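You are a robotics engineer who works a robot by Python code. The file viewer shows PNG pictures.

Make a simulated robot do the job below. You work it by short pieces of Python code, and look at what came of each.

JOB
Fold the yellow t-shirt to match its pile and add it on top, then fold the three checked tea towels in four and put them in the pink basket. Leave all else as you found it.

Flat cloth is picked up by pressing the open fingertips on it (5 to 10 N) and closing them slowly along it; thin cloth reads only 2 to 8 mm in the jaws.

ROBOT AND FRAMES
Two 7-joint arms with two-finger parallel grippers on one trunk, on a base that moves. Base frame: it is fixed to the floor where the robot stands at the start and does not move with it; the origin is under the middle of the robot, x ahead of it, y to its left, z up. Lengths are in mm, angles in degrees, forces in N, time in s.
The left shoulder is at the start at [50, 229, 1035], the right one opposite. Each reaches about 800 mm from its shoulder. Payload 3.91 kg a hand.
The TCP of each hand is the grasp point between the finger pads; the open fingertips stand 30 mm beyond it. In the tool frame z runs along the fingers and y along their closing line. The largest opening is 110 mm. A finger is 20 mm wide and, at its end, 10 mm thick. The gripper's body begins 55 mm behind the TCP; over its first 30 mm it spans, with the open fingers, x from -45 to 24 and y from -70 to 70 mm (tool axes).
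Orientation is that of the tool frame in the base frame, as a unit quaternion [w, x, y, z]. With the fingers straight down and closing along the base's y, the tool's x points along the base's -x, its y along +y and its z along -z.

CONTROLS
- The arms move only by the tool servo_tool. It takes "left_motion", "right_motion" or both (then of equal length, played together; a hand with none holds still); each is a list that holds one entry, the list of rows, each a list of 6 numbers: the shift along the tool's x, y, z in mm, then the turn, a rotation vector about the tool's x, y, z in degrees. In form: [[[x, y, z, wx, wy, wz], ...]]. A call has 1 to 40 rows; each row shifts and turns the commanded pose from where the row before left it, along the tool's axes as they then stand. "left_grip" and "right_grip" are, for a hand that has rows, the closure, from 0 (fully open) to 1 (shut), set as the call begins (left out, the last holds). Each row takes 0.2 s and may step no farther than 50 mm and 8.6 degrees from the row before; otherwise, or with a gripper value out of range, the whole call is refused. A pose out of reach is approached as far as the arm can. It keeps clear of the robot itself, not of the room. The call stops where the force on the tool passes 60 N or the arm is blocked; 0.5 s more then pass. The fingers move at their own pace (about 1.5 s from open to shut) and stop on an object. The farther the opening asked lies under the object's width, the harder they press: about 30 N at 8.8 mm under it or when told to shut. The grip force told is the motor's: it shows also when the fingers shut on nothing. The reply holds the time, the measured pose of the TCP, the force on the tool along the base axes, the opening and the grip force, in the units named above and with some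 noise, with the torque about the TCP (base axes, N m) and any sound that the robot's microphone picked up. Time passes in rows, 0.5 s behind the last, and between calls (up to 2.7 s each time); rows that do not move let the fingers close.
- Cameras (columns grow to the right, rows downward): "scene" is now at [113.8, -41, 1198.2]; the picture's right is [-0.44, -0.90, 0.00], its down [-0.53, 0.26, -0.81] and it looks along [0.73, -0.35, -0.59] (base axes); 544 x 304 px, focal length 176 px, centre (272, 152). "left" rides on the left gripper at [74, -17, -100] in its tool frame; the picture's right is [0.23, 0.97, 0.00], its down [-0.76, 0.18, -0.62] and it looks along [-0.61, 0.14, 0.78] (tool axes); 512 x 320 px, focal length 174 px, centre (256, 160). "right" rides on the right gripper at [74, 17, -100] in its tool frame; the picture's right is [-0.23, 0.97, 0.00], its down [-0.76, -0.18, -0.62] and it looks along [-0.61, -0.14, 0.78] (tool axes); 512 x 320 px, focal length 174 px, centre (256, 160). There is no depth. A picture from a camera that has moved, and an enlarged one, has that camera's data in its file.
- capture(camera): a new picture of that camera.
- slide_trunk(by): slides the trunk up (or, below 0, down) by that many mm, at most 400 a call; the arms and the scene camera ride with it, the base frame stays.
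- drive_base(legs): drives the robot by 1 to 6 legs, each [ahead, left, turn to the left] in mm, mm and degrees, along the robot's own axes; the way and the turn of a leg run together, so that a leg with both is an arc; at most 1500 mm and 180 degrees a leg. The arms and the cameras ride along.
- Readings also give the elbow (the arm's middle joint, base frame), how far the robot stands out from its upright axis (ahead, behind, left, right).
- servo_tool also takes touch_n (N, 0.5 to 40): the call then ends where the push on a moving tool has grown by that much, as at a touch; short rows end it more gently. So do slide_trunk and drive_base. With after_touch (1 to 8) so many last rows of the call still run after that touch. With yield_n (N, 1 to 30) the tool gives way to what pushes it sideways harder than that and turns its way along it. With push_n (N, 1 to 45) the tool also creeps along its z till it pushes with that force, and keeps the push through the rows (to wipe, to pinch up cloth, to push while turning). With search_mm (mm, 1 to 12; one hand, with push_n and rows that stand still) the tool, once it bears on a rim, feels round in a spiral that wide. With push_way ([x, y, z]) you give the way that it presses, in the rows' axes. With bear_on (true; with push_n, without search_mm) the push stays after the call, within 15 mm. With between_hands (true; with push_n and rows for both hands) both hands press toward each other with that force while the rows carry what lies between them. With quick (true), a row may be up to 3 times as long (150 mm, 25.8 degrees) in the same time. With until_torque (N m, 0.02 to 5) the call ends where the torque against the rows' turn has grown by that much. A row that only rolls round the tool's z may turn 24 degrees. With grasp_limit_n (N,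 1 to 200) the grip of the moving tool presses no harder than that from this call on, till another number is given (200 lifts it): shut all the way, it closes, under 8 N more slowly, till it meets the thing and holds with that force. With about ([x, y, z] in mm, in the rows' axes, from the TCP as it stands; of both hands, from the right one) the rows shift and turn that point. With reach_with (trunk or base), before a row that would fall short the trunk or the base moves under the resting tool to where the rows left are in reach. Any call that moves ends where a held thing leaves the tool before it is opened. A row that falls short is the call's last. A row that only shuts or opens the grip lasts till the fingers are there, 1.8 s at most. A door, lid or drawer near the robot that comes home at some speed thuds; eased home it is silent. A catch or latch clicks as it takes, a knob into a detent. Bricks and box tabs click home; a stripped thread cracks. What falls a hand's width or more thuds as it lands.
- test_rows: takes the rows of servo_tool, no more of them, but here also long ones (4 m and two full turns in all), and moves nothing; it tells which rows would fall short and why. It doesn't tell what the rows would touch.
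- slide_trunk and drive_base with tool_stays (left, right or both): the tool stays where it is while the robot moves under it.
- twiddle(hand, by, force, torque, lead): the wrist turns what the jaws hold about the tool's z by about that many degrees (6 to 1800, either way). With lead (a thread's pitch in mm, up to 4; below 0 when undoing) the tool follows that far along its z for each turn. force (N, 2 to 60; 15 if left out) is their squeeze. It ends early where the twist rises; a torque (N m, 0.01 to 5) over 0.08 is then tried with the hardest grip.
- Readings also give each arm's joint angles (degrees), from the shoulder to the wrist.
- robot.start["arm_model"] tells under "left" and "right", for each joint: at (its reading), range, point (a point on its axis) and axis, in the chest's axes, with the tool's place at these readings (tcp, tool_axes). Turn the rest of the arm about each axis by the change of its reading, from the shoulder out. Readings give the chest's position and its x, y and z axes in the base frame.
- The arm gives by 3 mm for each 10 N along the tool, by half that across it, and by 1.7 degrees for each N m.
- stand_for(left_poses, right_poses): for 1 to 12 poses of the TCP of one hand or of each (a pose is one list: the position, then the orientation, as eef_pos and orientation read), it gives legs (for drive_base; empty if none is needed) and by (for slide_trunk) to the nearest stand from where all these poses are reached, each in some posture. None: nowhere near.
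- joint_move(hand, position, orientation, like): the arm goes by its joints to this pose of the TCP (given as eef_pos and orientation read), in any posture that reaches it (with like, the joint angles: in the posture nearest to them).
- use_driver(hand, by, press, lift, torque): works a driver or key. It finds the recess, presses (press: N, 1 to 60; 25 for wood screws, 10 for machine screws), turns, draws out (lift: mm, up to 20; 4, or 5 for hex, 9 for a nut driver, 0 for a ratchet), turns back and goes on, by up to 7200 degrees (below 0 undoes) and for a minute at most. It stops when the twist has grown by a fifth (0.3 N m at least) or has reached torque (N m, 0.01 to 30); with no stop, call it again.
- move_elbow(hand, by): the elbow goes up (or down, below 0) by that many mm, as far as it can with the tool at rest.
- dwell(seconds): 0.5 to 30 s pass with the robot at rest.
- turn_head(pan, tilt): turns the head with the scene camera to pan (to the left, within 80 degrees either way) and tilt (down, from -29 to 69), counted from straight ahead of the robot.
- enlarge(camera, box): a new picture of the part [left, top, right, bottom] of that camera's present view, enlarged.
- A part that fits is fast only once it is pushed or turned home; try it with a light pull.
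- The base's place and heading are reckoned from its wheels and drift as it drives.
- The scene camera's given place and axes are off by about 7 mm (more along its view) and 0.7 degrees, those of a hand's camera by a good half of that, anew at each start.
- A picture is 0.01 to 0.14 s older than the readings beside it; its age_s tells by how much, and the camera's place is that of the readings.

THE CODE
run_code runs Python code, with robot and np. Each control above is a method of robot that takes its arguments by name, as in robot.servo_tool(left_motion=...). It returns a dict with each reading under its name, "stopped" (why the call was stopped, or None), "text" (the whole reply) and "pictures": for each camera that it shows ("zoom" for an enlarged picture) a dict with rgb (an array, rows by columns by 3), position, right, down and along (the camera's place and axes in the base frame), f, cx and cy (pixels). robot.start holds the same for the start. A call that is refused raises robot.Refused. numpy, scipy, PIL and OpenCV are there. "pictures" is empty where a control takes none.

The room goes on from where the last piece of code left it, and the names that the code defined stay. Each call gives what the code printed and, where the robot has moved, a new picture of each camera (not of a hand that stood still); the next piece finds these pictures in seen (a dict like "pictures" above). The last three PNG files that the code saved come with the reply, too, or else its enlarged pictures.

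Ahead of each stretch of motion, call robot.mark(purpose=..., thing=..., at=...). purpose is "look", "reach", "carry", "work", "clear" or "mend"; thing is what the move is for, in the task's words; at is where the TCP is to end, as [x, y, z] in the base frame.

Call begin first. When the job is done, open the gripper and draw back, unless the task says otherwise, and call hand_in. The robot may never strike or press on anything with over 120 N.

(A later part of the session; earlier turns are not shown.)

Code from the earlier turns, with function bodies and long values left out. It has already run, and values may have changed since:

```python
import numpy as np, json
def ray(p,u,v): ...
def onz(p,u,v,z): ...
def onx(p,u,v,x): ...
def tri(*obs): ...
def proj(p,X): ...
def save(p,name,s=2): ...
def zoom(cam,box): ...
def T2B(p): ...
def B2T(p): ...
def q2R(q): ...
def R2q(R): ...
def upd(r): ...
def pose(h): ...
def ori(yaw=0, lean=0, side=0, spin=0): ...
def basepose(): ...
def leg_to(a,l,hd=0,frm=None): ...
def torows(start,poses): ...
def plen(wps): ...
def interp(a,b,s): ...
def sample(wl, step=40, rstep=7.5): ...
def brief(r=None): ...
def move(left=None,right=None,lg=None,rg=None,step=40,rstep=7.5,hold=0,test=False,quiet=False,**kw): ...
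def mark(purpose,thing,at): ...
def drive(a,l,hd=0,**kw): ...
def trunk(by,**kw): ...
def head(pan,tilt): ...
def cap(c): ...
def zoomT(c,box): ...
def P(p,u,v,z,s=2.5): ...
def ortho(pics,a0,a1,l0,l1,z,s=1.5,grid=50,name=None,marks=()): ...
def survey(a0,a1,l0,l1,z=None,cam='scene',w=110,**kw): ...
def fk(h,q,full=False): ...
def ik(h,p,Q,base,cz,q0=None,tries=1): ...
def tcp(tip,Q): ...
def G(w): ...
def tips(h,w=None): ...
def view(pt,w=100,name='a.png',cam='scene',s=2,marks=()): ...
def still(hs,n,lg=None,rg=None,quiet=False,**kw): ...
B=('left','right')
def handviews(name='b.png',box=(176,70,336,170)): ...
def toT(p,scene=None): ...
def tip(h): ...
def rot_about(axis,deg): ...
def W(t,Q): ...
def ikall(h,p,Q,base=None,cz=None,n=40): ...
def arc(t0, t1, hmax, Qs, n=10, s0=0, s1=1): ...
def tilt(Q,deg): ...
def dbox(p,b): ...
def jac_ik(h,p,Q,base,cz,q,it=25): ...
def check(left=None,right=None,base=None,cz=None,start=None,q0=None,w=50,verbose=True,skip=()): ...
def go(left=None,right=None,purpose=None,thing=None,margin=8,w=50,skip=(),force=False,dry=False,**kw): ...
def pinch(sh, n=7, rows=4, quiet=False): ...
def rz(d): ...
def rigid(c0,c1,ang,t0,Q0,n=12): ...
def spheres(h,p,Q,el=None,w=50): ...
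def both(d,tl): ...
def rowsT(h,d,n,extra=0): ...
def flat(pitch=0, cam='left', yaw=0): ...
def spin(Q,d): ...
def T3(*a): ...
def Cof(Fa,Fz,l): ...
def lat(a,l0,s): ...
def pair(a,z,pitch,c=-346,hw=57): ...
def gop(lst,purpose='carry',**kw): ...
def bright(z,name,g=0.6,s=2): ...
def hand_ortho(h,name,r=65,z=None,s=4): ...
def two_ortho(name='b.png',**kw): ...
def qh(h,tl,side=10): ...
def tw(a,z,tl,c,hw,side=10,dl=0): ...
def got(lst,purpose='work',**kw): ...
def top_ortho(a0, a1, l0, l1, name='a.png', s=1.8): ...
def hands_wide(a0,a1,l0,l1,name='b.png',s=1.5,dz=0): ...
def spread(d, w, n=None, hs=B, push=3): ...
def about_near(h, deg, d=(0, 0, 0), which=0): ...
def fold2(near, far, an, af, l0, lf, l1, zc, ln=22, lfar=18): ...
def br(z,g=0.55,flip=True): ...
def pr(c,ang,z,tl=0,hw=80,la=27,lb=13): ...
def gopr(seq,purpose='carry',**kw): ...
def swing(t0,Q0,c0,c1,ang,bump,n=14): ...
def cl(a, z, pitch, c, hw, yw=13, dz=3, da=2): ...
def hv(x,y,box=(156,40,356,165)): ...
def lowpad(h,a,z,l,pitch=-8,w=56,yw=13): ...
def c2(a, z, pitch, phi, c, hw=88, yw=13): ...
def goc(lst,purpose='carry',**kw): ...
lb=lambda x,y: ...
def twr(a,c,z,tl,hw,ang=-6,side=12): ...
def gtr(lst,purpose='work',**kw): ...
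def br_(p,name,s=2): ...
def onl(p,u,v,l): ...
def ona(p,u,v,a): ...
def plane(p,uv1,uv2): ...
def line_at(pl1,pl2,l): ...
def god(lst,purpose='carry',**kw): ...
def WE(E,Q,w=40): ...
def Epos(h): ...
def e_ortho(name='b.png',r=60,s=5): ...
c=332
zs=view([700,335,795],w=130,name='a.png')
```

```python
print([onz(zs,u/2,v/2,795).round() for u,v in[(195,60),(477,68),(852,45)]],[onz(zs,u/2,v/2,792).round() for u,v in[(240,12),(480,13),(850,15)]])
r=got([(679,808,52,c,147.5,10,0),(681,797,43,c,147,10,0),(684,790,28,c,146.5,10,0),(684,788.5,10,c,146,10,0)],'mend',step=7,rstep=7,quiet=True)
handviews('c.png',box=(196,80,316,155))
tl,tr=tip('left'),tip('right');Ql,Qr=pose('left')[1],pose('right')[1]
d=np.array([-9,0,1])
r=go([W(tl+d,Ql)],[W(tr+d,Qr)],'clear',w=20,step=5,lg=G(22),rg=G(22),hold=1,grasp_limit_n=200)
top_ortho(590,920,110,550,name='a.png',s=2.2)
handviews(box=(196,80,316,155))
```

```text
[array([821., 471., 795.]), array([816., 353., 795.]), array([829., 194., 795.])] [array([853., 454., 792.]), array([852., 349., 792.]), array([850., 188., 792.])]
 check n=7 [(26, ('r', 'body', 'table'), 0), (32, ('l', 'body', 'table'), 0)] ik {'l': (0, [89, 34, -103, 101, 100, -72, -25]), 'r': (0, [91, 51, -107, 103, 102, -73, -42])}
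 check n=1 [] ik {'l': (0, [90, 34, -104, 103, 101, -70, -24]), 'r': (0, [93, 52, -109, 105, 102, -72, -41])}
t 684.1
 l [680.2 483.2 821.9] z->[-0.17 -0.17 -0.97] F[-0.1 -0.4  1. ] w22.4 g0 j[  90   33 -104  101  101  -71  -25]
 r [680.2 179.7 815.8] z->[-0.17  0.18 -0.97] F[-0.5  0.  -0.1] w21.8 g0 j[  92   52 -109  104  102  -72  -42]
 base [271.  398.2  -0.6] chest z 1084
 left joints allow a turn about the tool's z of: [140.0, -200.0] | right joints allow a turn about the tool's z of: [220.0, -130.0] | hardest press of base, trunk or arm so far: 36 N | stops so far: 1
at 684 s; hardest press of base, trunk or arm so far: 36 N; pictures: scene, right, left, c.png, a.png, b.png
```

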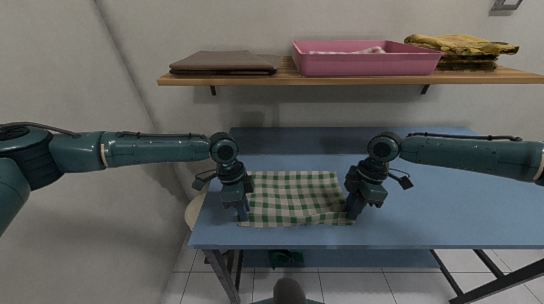

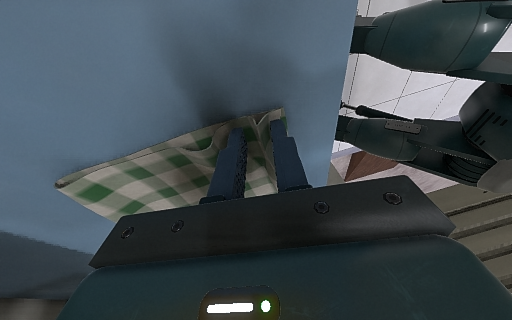

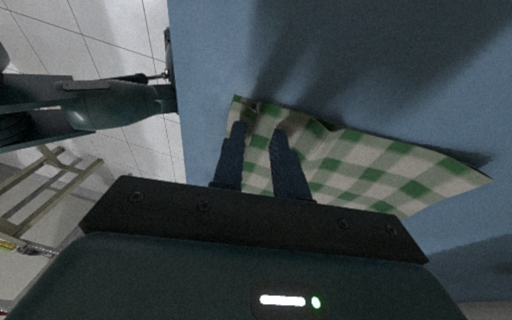

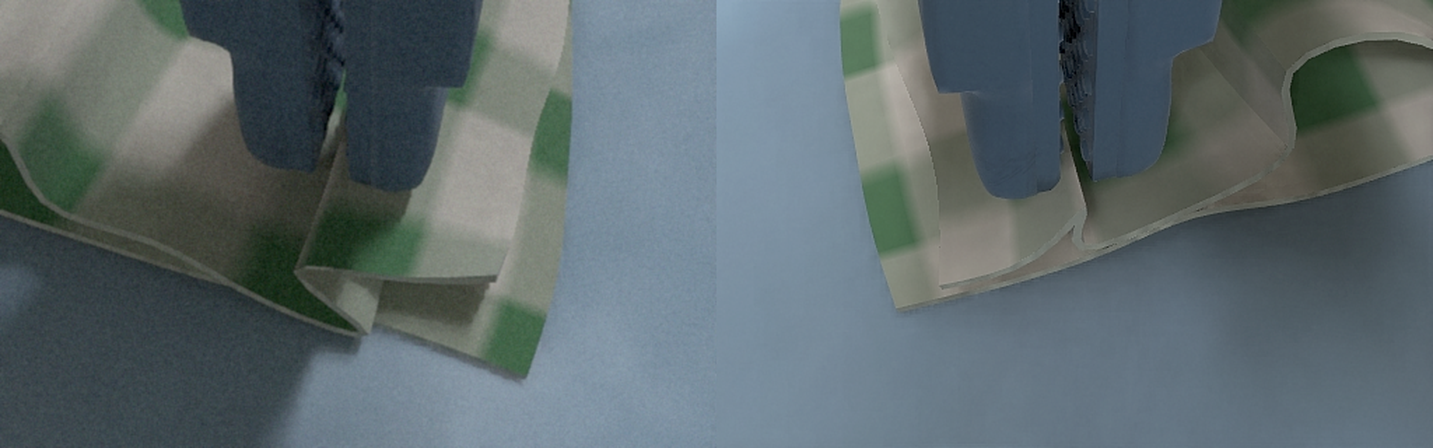

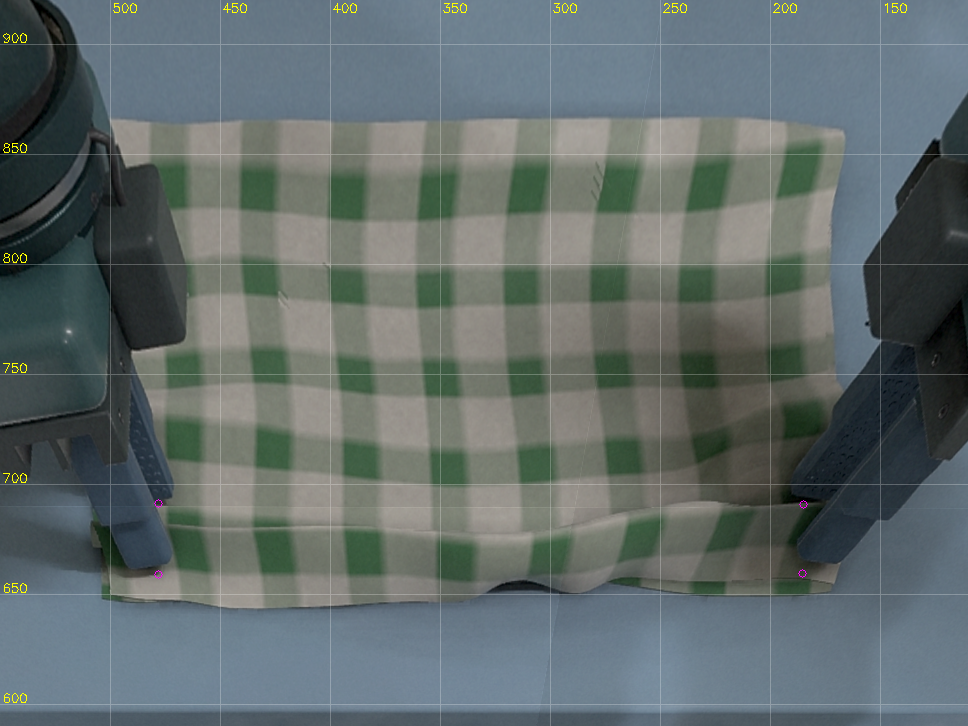

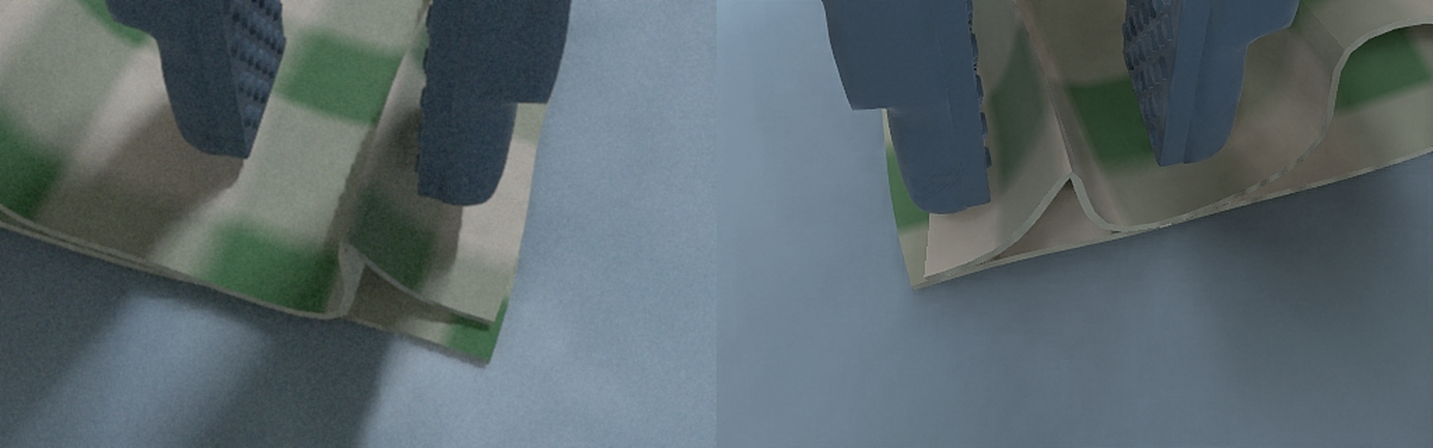

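```python
tl,tr=tip('left'),tip('right');Ql,Qr=pose('left')[1],pose('right')[1]
QL,QR=qh('left',0,10),qh('right',0,10)
Lp=[W(tl+[0,0,28],Ql),W([693,430,822],QL),W([695,420,812],QL),W([695,419,795],QL)]
Rp=[W(tr+[0,0,28],Qr),W([695,232,816],QR),W([697,242,806],QR),W([697,243,789],QR)]
r=go(Lp[:1],Rp[:1],'mend',w=12,step=15,quiet=True)
r=go(Lp[1:],Rp[1:],'mend',w=31,step=15,lg=G(62),rg=G(62))
two_ortho(name='b.png',r=75)
zs=view([740,335,795],w=130,name='a.png')
```

```text
check n=2 [] ik {'l': (0, [93, 35, -103, 104, 103, -73, -23]), 'r': (0, [95, 53, -107, 106, 104, -75, -41])}
 check n=4 [] ik {'l': (0, [91, 25, -105, 102, 90, -66, -13]), 'r': (0, [93, 46, -108, 109, 92, -65, -29])}
t 686.6
 l [694.6 422.4 825.9] z->[ 0.   -0.18 -0.98] F[-1.4 -1.1  5.4] w62.7 g1 j[  92   24 -105  101   92  -66  -14]
 r [696.6 238.7 818.7] z->[-0.    0.17 -0.98] F[-0.4 -0.1 -0.1] w61.8 g0 j[  93   46 -108  108   92  -66  -30]
 base [270.9 398.2  -0.6] chest z 1082
 left joints allow a turn about the tool's z of: [150.0, -190.0] | right joints allow a turn about the tool's z of: [200.0, -140.0] | hardest press of base, trunk or arm so far: 36 N | stops so far: 1
at 687 s; hardest press of base, trunk or arm so far: 36 N; pictures: scene, right, left, b.png, a.png
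```

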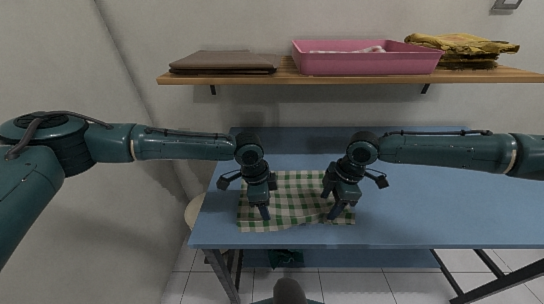

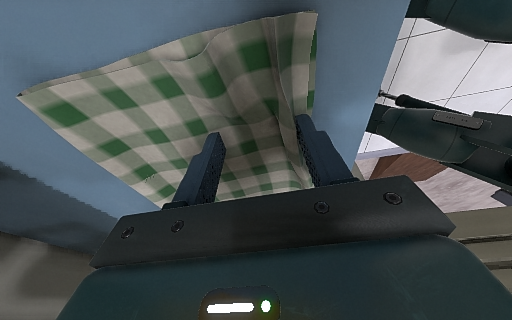

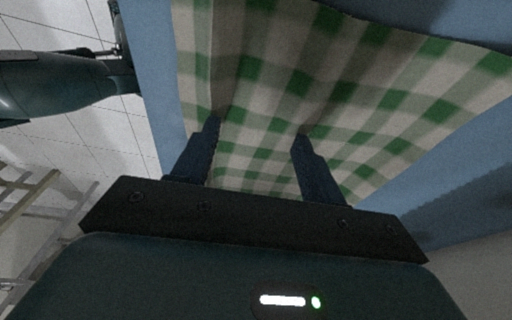

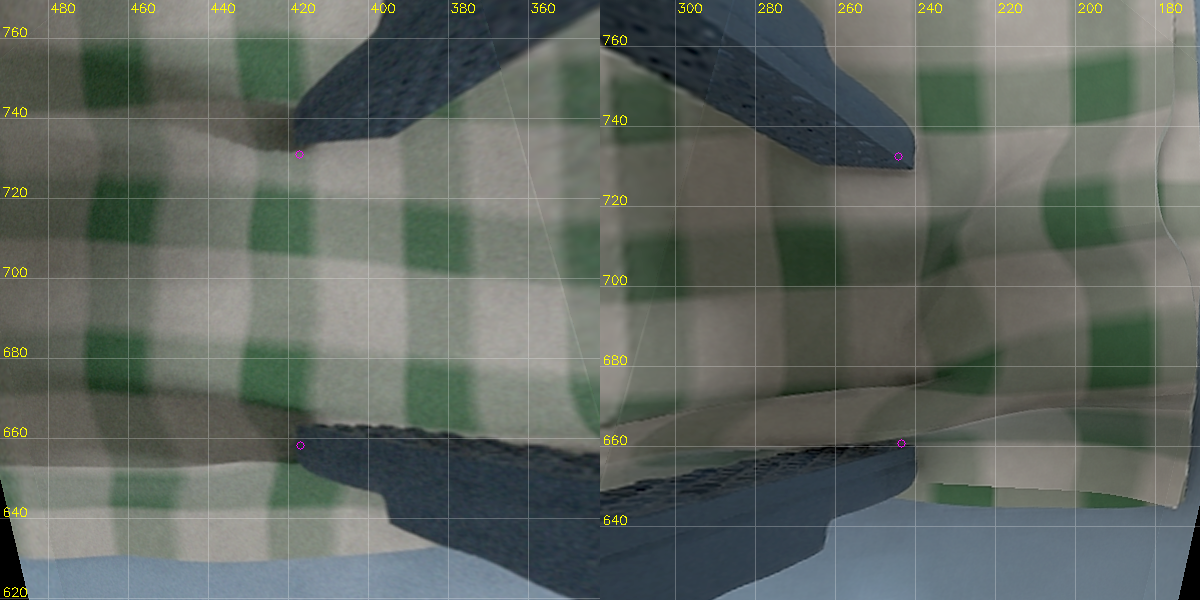

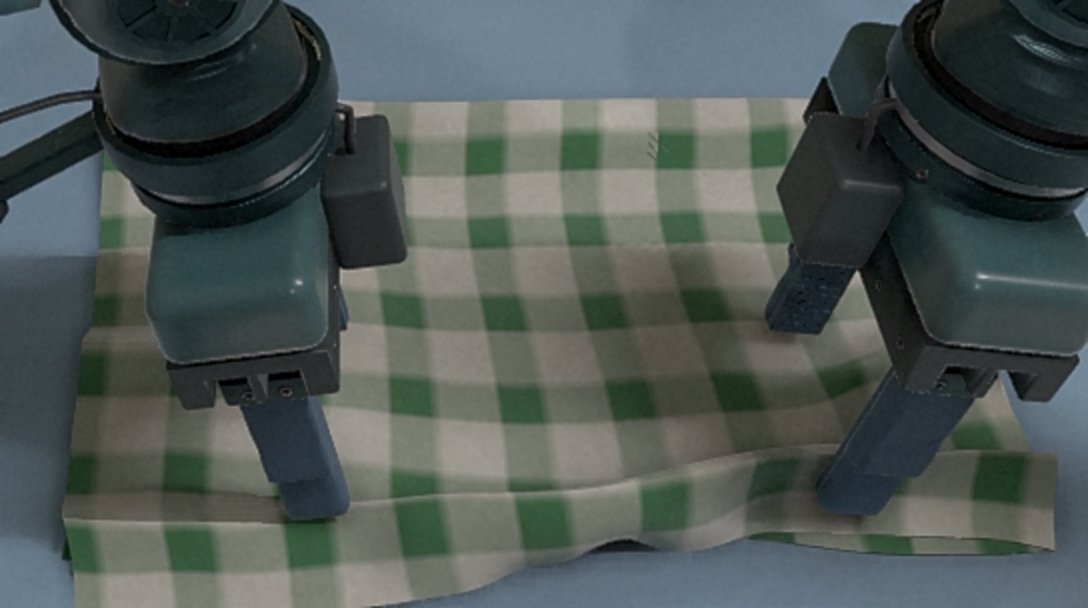

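```python
tl,tr=tip('left'),tip('right')
r=go([W(tl+[0,0,22],QL)],[W(tr+[0,0,22],QR)],'mend',w=31,step=15,quiet=True)
r=go([W([665,476,818],QL)],[W([678,187,812],QR)],'mend',w=20,step=20,lg=G(30),rg=G(30))
two_ortho(name='b.png',r=60)
handviews('c.png',box=(186,60,326,148))
zs=view([740,335,795],w=130,name='a.png')
```

```text
check n=1 [] ik {'l': (0, [94, 25, -103, 103, 93, -68, -13]), 'r': (0, [95, 46, -107, 110, 94, -68, -29])}
 check n=3 [] ik {'l': (0, [95, 37, -105, 115, 91, -68, -13]), 'r': (0, [96, 57, -108, 114, 94, -69, -35])}
t 688.8
 l [664.7 481.2 847.5] z->[ 0.   -0.17 -0.98] F[-0.4 -0.2  0.8] w30.4 g0 j[  95   36 -106  114   91  -67  -13]
 r [677.6 181.4 840.4] z->[-0.    0.17 -0.98] F[-0.5  0.  -0.2] w29.8 g0 j[  95   57 -107  114   93  -69  -35]
 base [271.  398.2  -0.6] chest z 1086
 left joints allow a turn about the tool's z of: [150.0, -180.0] | right joints allow a turn about the tool's z of: [210.0, -130.0] | hardest press of base, trunk or arm so far: 36 N | stops so far: 1
at 689 s; hardest press of base, trunk or arm so far: 36 N; pictures: scene, right, left, b.png, c.png, a.png
```

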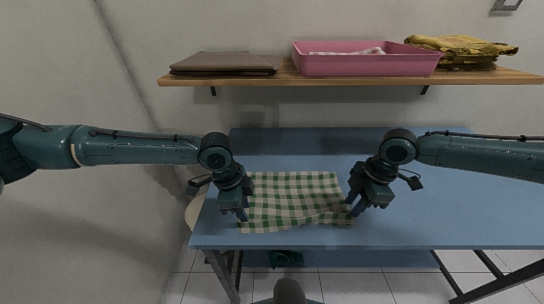

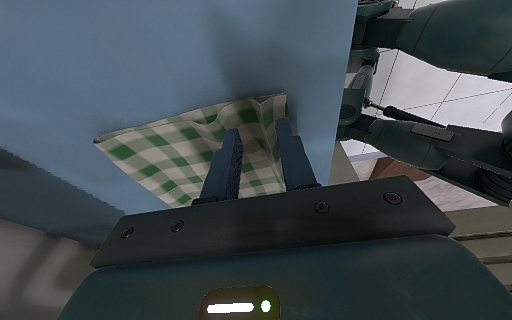

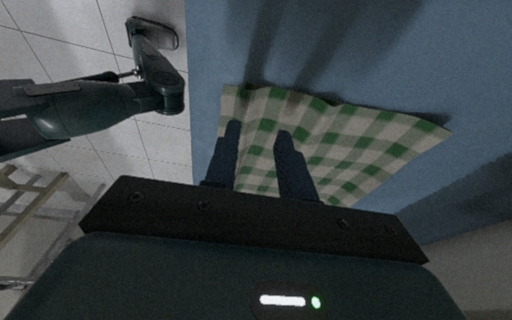

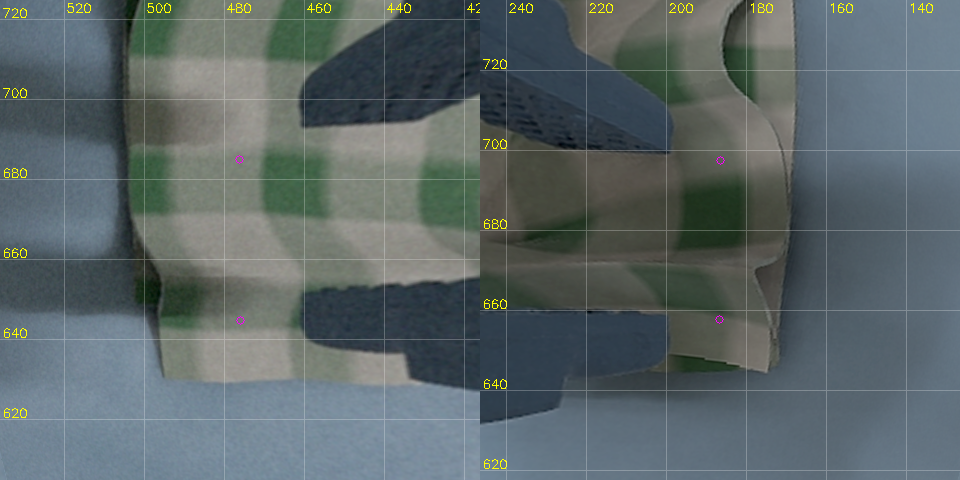

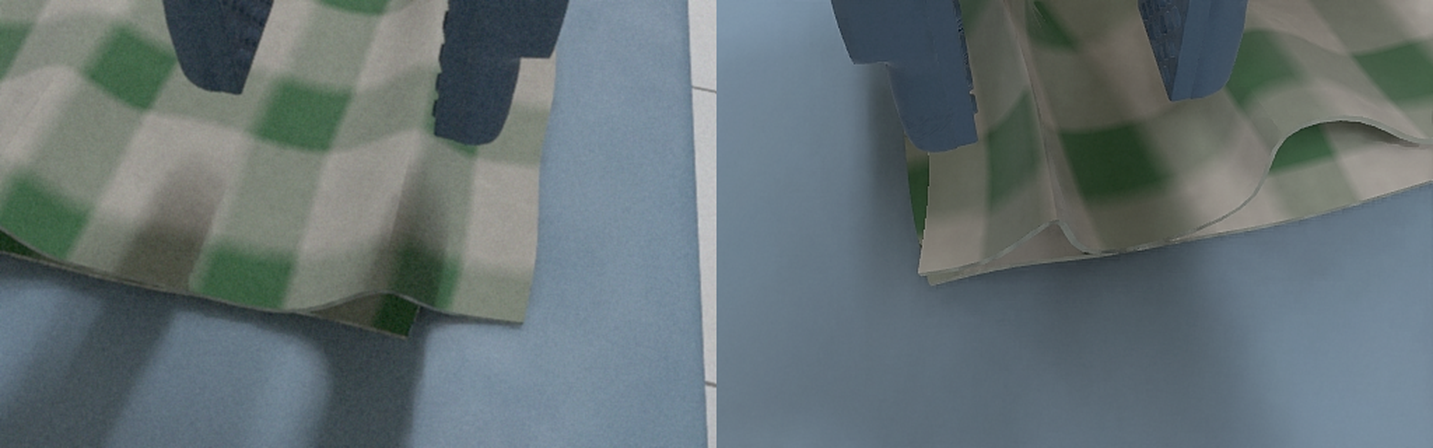

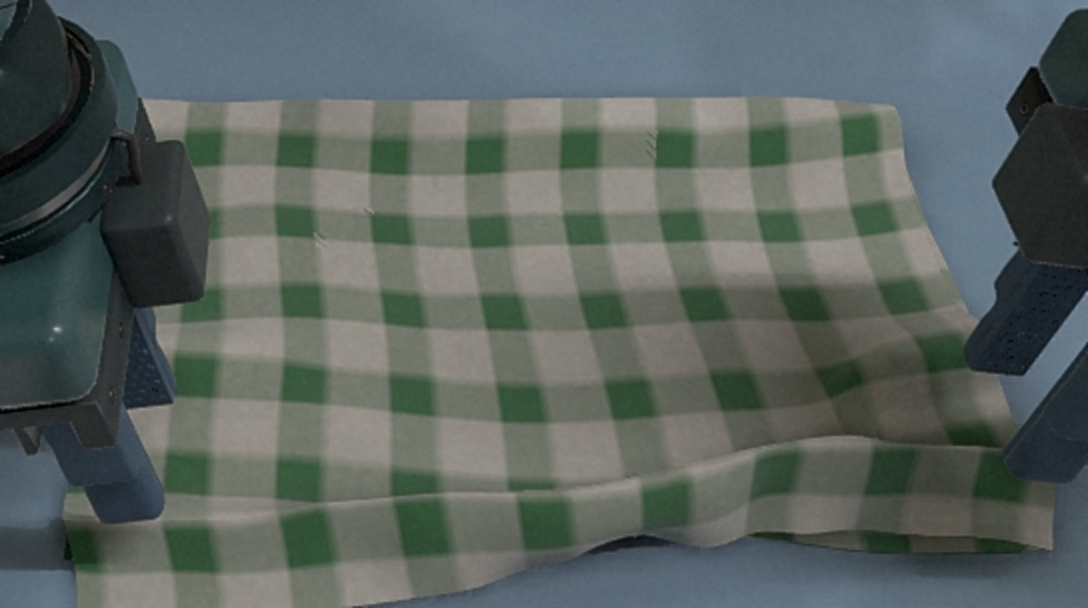

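```python
r=go([W([657,479,800],QL),W([657,479,789.5],QL)],[W([671,188,793],QR),W([671,188,783],QR)],'mend',w=15,step=10)
still(B,7,lg=1,rg=1,grasp_limit_n=4)
print(tip('left'),tip('right'))
handviews(box=(196,80,316,155))
```

```text
check n=2 [] ik {'l': (0, [92, 37, -108, 115, 86, -64, -12]), 'r': (0, [92, 57, -109, 115, 89, -65, -34])}
t 690.0
 l [656.8 484.2 819. ] z->[-0.01 -0.17 -0.99] F[-0.3 -0.1  1.2] w30.4 g0 j[  92   36 -107  114   87  -65  -13]
 r [671.  183.1 813.2] z->[ 0.01  0.17 -0.98] F[-0.5  0.   0.1] w29.8 g0 j[  92   57 -109  114   89  -65  -35]
 base [271.  398.2  -0.6] chest z 1086
 left joints allow a turn about the tool's z of: [160.0, -180.0] | right joints allow a turn about the tool's z of: [200.0, -130.0] | hardest press of base, trunk or arm so far: 36 N | stops so far: 1
t 693.4
 l [657.2 484.2 819.4] z->[-0.01 -0.17 -0.99] F[-0.3 -0.2  1.4] w2.7 g4 j[  92   36 -107  114   87  -65  -13]
 r [670.9 182.9 813.2] z->[ 0.01  0.17 -0.98] F[-0.3  0.1 -0.1] w2.7 g11 j[  92   57 -109  114   89  -65  -35]
 base [271.  398.2  -0.6] chest z 1086
 left joints allow a turn about the tool's z of: [160.0, -180.0] | right joints allow a turn about the tool's z of: [200.0, -130.0] | hardest press of base, trunk or arm so far: 36 N | stops so far: 1
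[656.95452959 479.04791096 789.84033936] [671.0522569  188.14952726 783.65521608]
at 693 s; hardest press of base, trunk or arm so far: 36 N; pictures: scene, right, left, b.png
```

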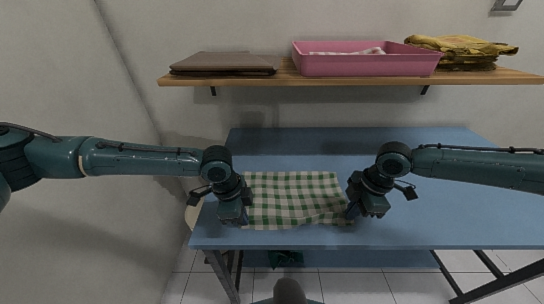

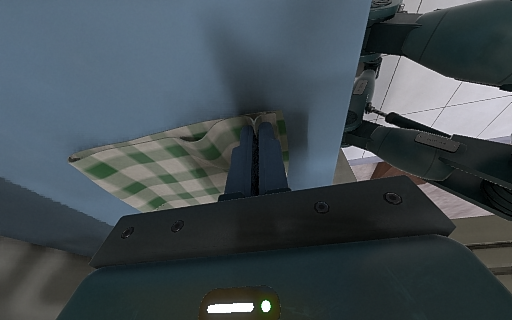

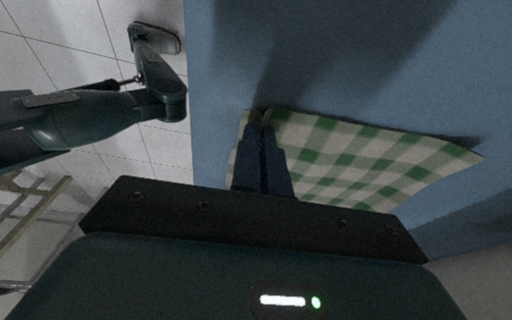

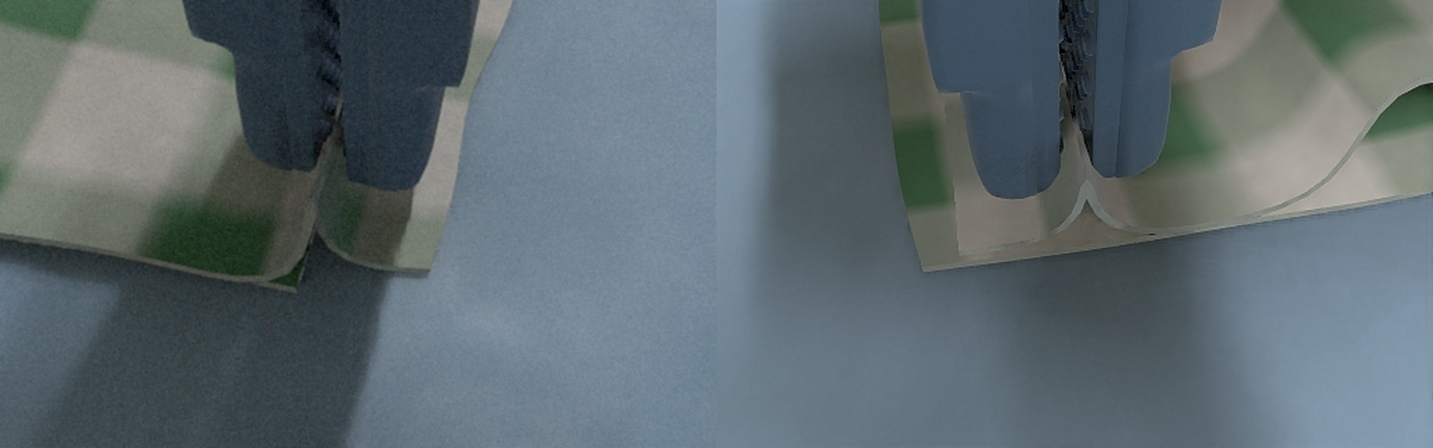

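```python
c=333.5
r=got([(668,812,0,c,145.5,10,-6),(720,868,-6,c,146,10,-2)],'mend',step=16)
handviews(box=(136,20,376,170))
zs=view([740,335,815],w=150,name='a.png')
```

```text
check n=5 [] ik {'l': (0, [100, 37, -102, 109, 93, -70, -18]), 'r': (0, [100, 56, -103, 110, 95, -72, -37])}
t 695.4
 l [714.7 484.6 900. ] z->[ 0.11 -0.18 -0.98] F[-0.7 -0.   0.8] w2.7 g4 j[ 100   36 -102  108   94  -70  -19]
 r [719.6 182.4 894.8] z->[ 0.1   0.17 -0.98] F[-0.7  0.1 -0.3] w2.7 g11 j[ 101   55 -104  110   96  -72  -38]
 base [271.  398.2  -0.6] chest z 1082
 left joints allow a turn about the tool's z of: [150.0, -190.0] | right joints allow a turn about the tool's z of: [210.0, -130.0] | hardest press of base, trunk or arm so far: 36 N | stops so far: 1
at 695 s; hardest press of base, trunk or arm so far: 36 N; pictures: scene, right, left, b.png, a.png
```

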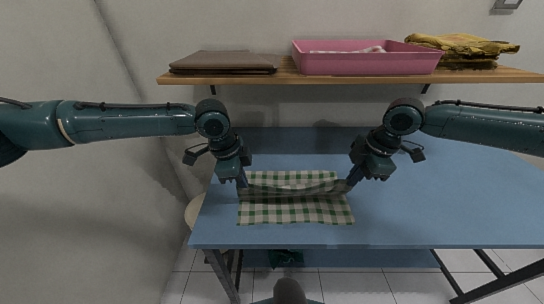

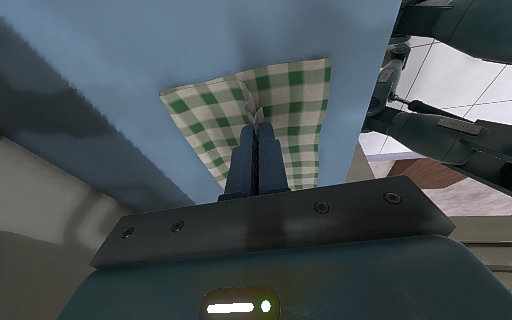

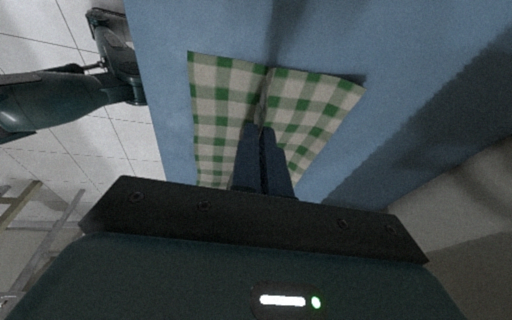

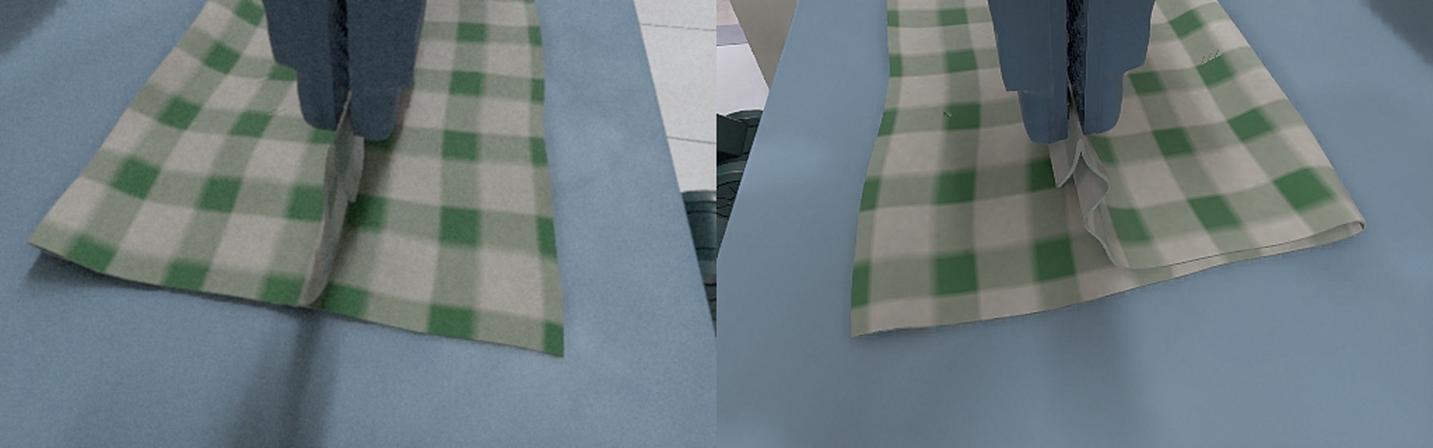

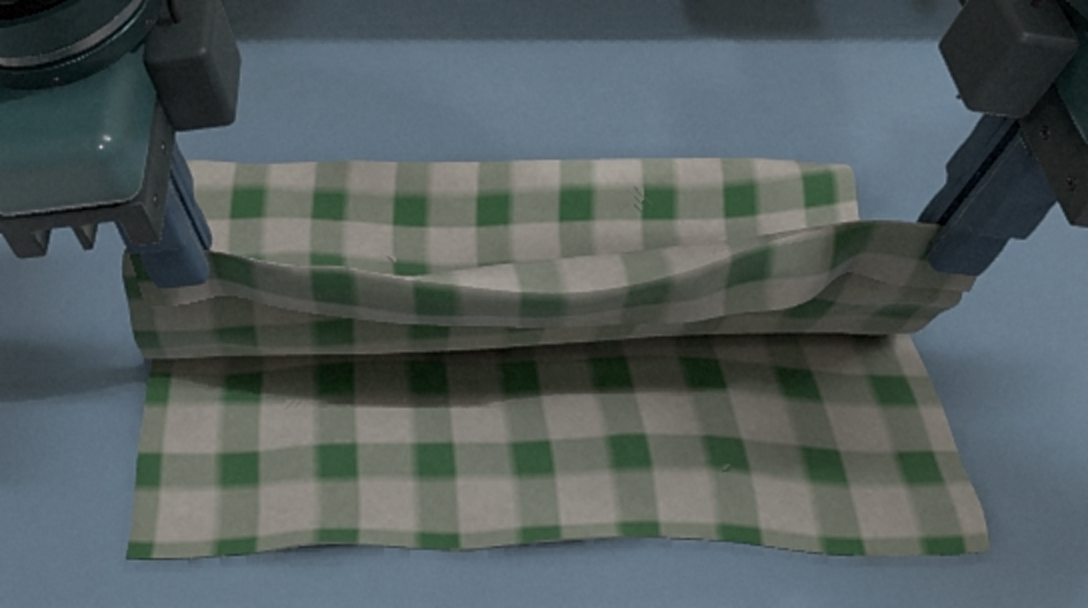

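```python
up=[(790,935,-25,c,146.5,10,0),(842,985,-40,c,147,10,2),(860,1004,-44,c,147,10,2)]
r=got(up,'mend',step=24)
handviews(box=(106,0,406,187))
top_ortho(590,920,110,550,name='a.png',s=2.2)
```

```text
check n=8 [(35, ('r', 'body', 'basket'), 7)] ik {'l': (0, [110, 35, -101, 103, 67, -63, -17]), 'r': (0, [108, 54, -99, 107, 71, -58, -34])}
t 698.1
 l [ 841.8  485.8 1028.2] z->[ 0.69 -0.17 -0.71] F[-0.9  0.   1.3] w2.7 g4 j[ 109   34 -100  102   67  -63  -17]
 r [ 837.9  181.7 1020.4] z->[ 0.68  0.17 -0.71] F[-0.3  0.1 -0.5] w2.7 g12 j[ 108   54 -100  106   72  -57  -35]
 base [271.  398.2  -0.6] chest z 1083
 left joints allow a turn about the tool's z of: [160.0, -260.0] | right joints allow a turn about the tool's z of: [210.0, -140.0] | hardest press of base, trunk or arm so far: 36 N | stops so far: 1
at 698 s; hardest press of base, trunk or arm so far: 36 N; pictures: scene, right, left, b.png, a.png
```

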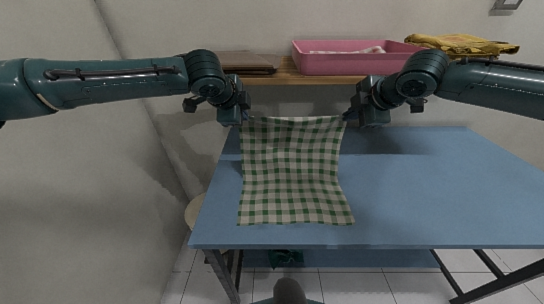

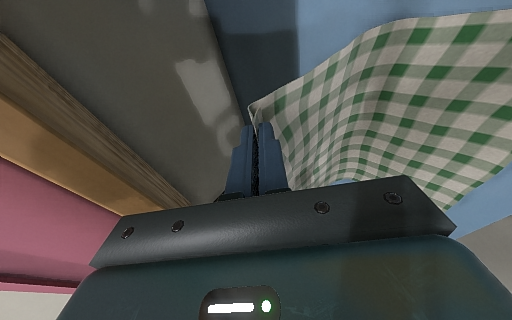

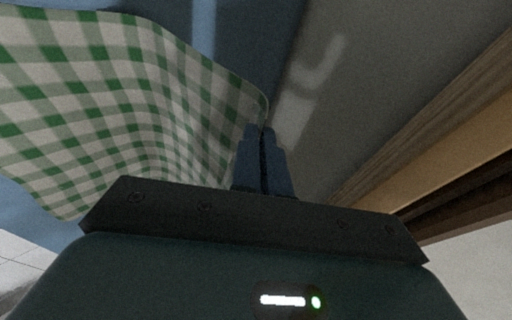

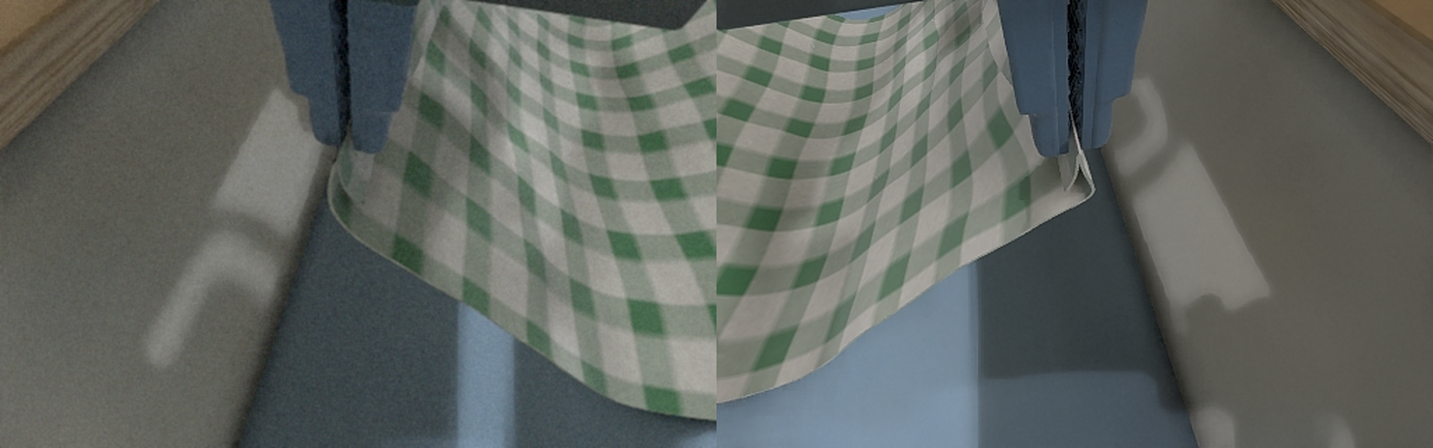

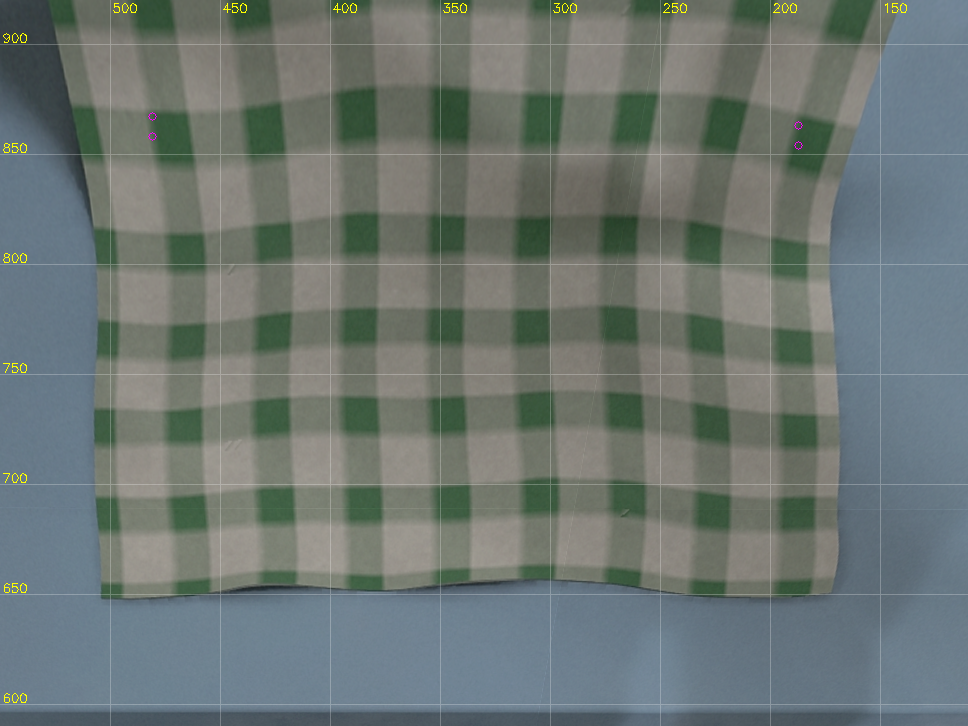

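```python
path=[(854,975,-42,c,147,10,2),(848,960,-38,c,147,10,2),(788,880,-10,c,147,10,2.5),(734,835,20,c,147.5,10,2.5),(713,817,33,c,147.5,10,2.5),(715,820,45,c,147.5,10,2.5),(720,827,55,c,147.8,10,2.5)]
ok=got(path,dry=True)
if ok:
    r=got(path,'mend',step=22)
    top_ortho(590,920,110,550,name='a.png',s=2.2)
    handviews(box=(116,20,396,195))
```

```text
check n=16 [(20, ('l', 'wrist', 'shelf'), 10), (27, ('r', 'wrist', 'shelf'), 10)] ik {'l': (0, [86, 2, -128, 30, 155, -115, -60]), 'r': (0, [90, 13, -139, 36, 155, -115, -73])}
 check n=16 [(20, ('l', 'wrist', 'shelf'), 10), (27, ('r', 'wrist', 'shelf'), 10)] ik {'l': (0, [86, 2, -128, 30, 155, -115, -60]), 'r': (0, [90, 13, -139, 36, 155, -115, -73])}
t 702.3
 l [744.6 486.7 847.5] z->[-0.79 -0.17 -0.59] F[ 1.1 -1.1  1.1] w2.6 g4 j[  85    3 -117   30  144 -115  -57]
 r [742.8 181.8 841.2] z->[-0.81  0.17 -0.57] F[-0.5  0.2 -0.8] w2.7 g11 j[  91   11 -146   34  160 -116  -76]
 base [271.  398.2  -0.6] chest z 1082
 left joints allow a turn about the tool's z of: [110.0, -230.0] | right joints allow a turn about the tool's z of: [240.0, -90.0] | hardest press of base, trunk or arm so far: 36 N | stops so far: 1
at 704 s; hardest press of base, trunk or arm so far: 36 N; pictures: scene, right, left, a.png, b.png
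```

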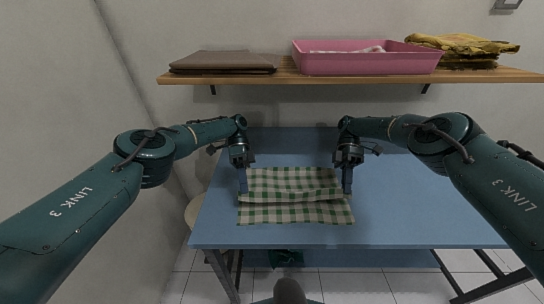

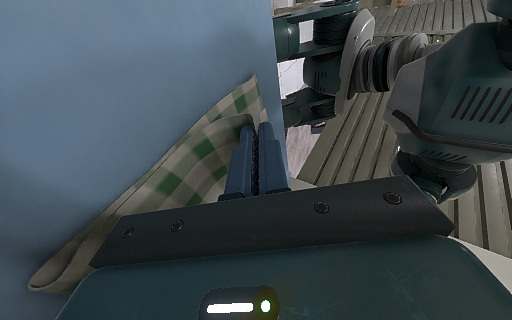

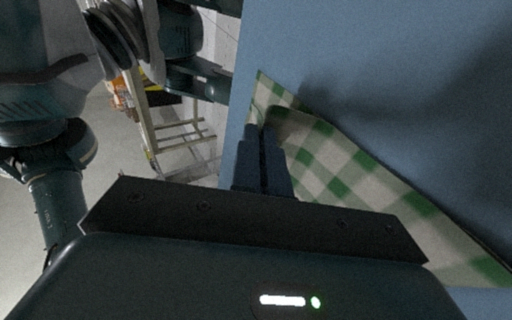

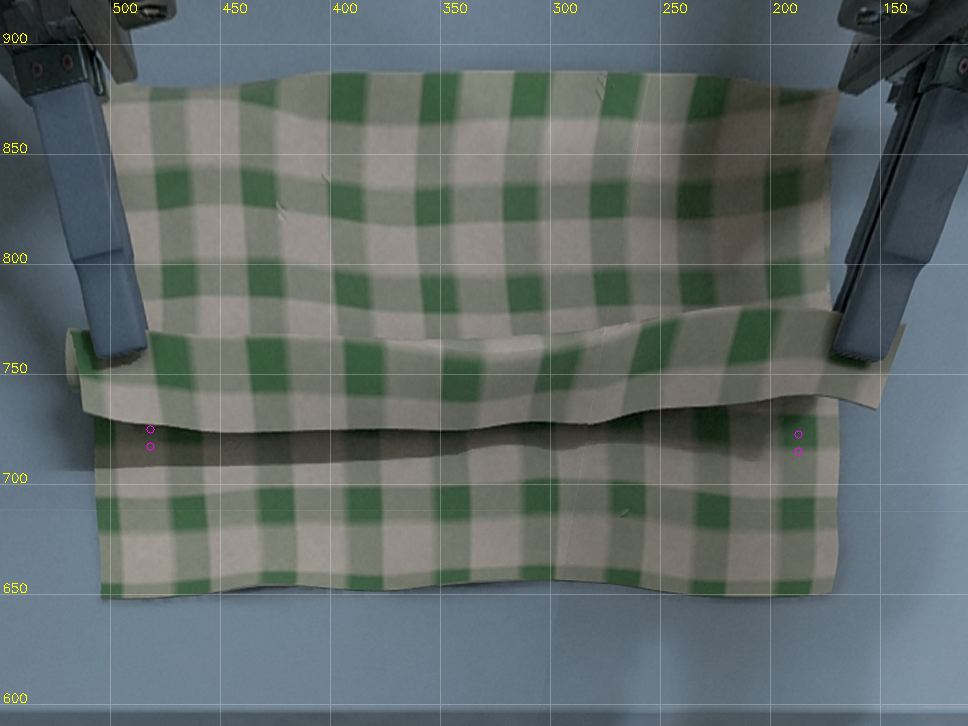

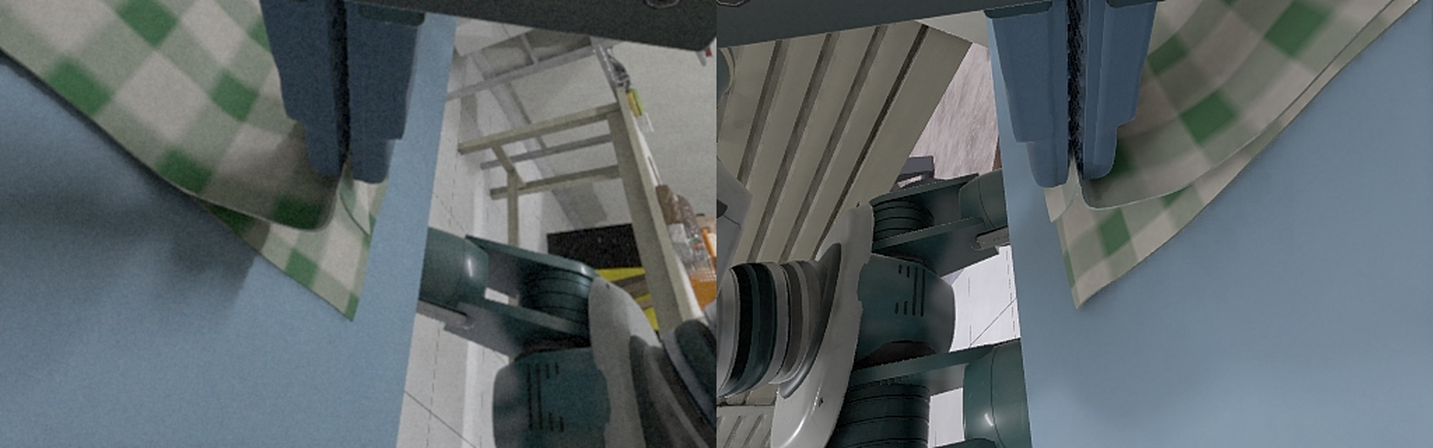

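```python
r=got([(708,817,53,c,147.8,10,2.5),(699,807,51,c,147.8,10,2.5),(695,797,43,c,147.5,10,2.5),(692,790,28,c,147,10,2.5),(690,788.5,10,c,146.5,10,2.5)],'mend',step=8,rstep=7,quiet=True)
tl,tr=tip('left'),tip('right');Ql,Qr=pose('left')[1],pose('right')[1]
d=np.array([-9,0,0])
r=go([W(tl+d,Ql)],[W(tr+d,Qr)],'clear',w=20,step=5,lg=G(22),rg=G(22),hold=2,grasp_limit_n=200)
top_ortho(590,920,110,550,name='a.png',s=2.2)
handviews(box=(196,80,316,155))
```

```text
check n=8 [(29, ('r', 'body', 'table'), 1), (35, ('l', 'body', 'table'), 1)] ik {'l': (0, [105, 27, -124, 99, 116, -57, -32]), 'r': (0, [118, 36, -147, 102, 128, -50, -55])}
 check n=1 [] ik {'l': (0, [105, 28, -125, 101, 115, -57, -30]), 'r': (0, [105, 48, -125, 104, 110, -63, -44])}
t 710.4
 l [689.  485.8 820.1] z->[-0.17 -0.17 -0.97] F[-0.  -0.2  1.1] w21.6 g0 j[ 105   27 -124  100  115  -57  -30]
 r [683.2 181.9 814.1] z->[-0.17  0.17 -0.97] F[-0.1  0.3  0.1] w21.7 g0 j[ 104   48 -125  104  110  -64  -44]
 base [271.  398.2  -0.6] chest z 1083
 left joints allow a turn about the tool's z of: [140.0, -220.0] | right joints allow a turn about the tool's z of: [220.0, -130.0] | hardest press of base, trunk or arm so far: 36 N | stops so far: 1
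at 710 s; hardest press of base, trunk or arm so far: 36 N; pictures: scene, right, left, a.png, b.png
```

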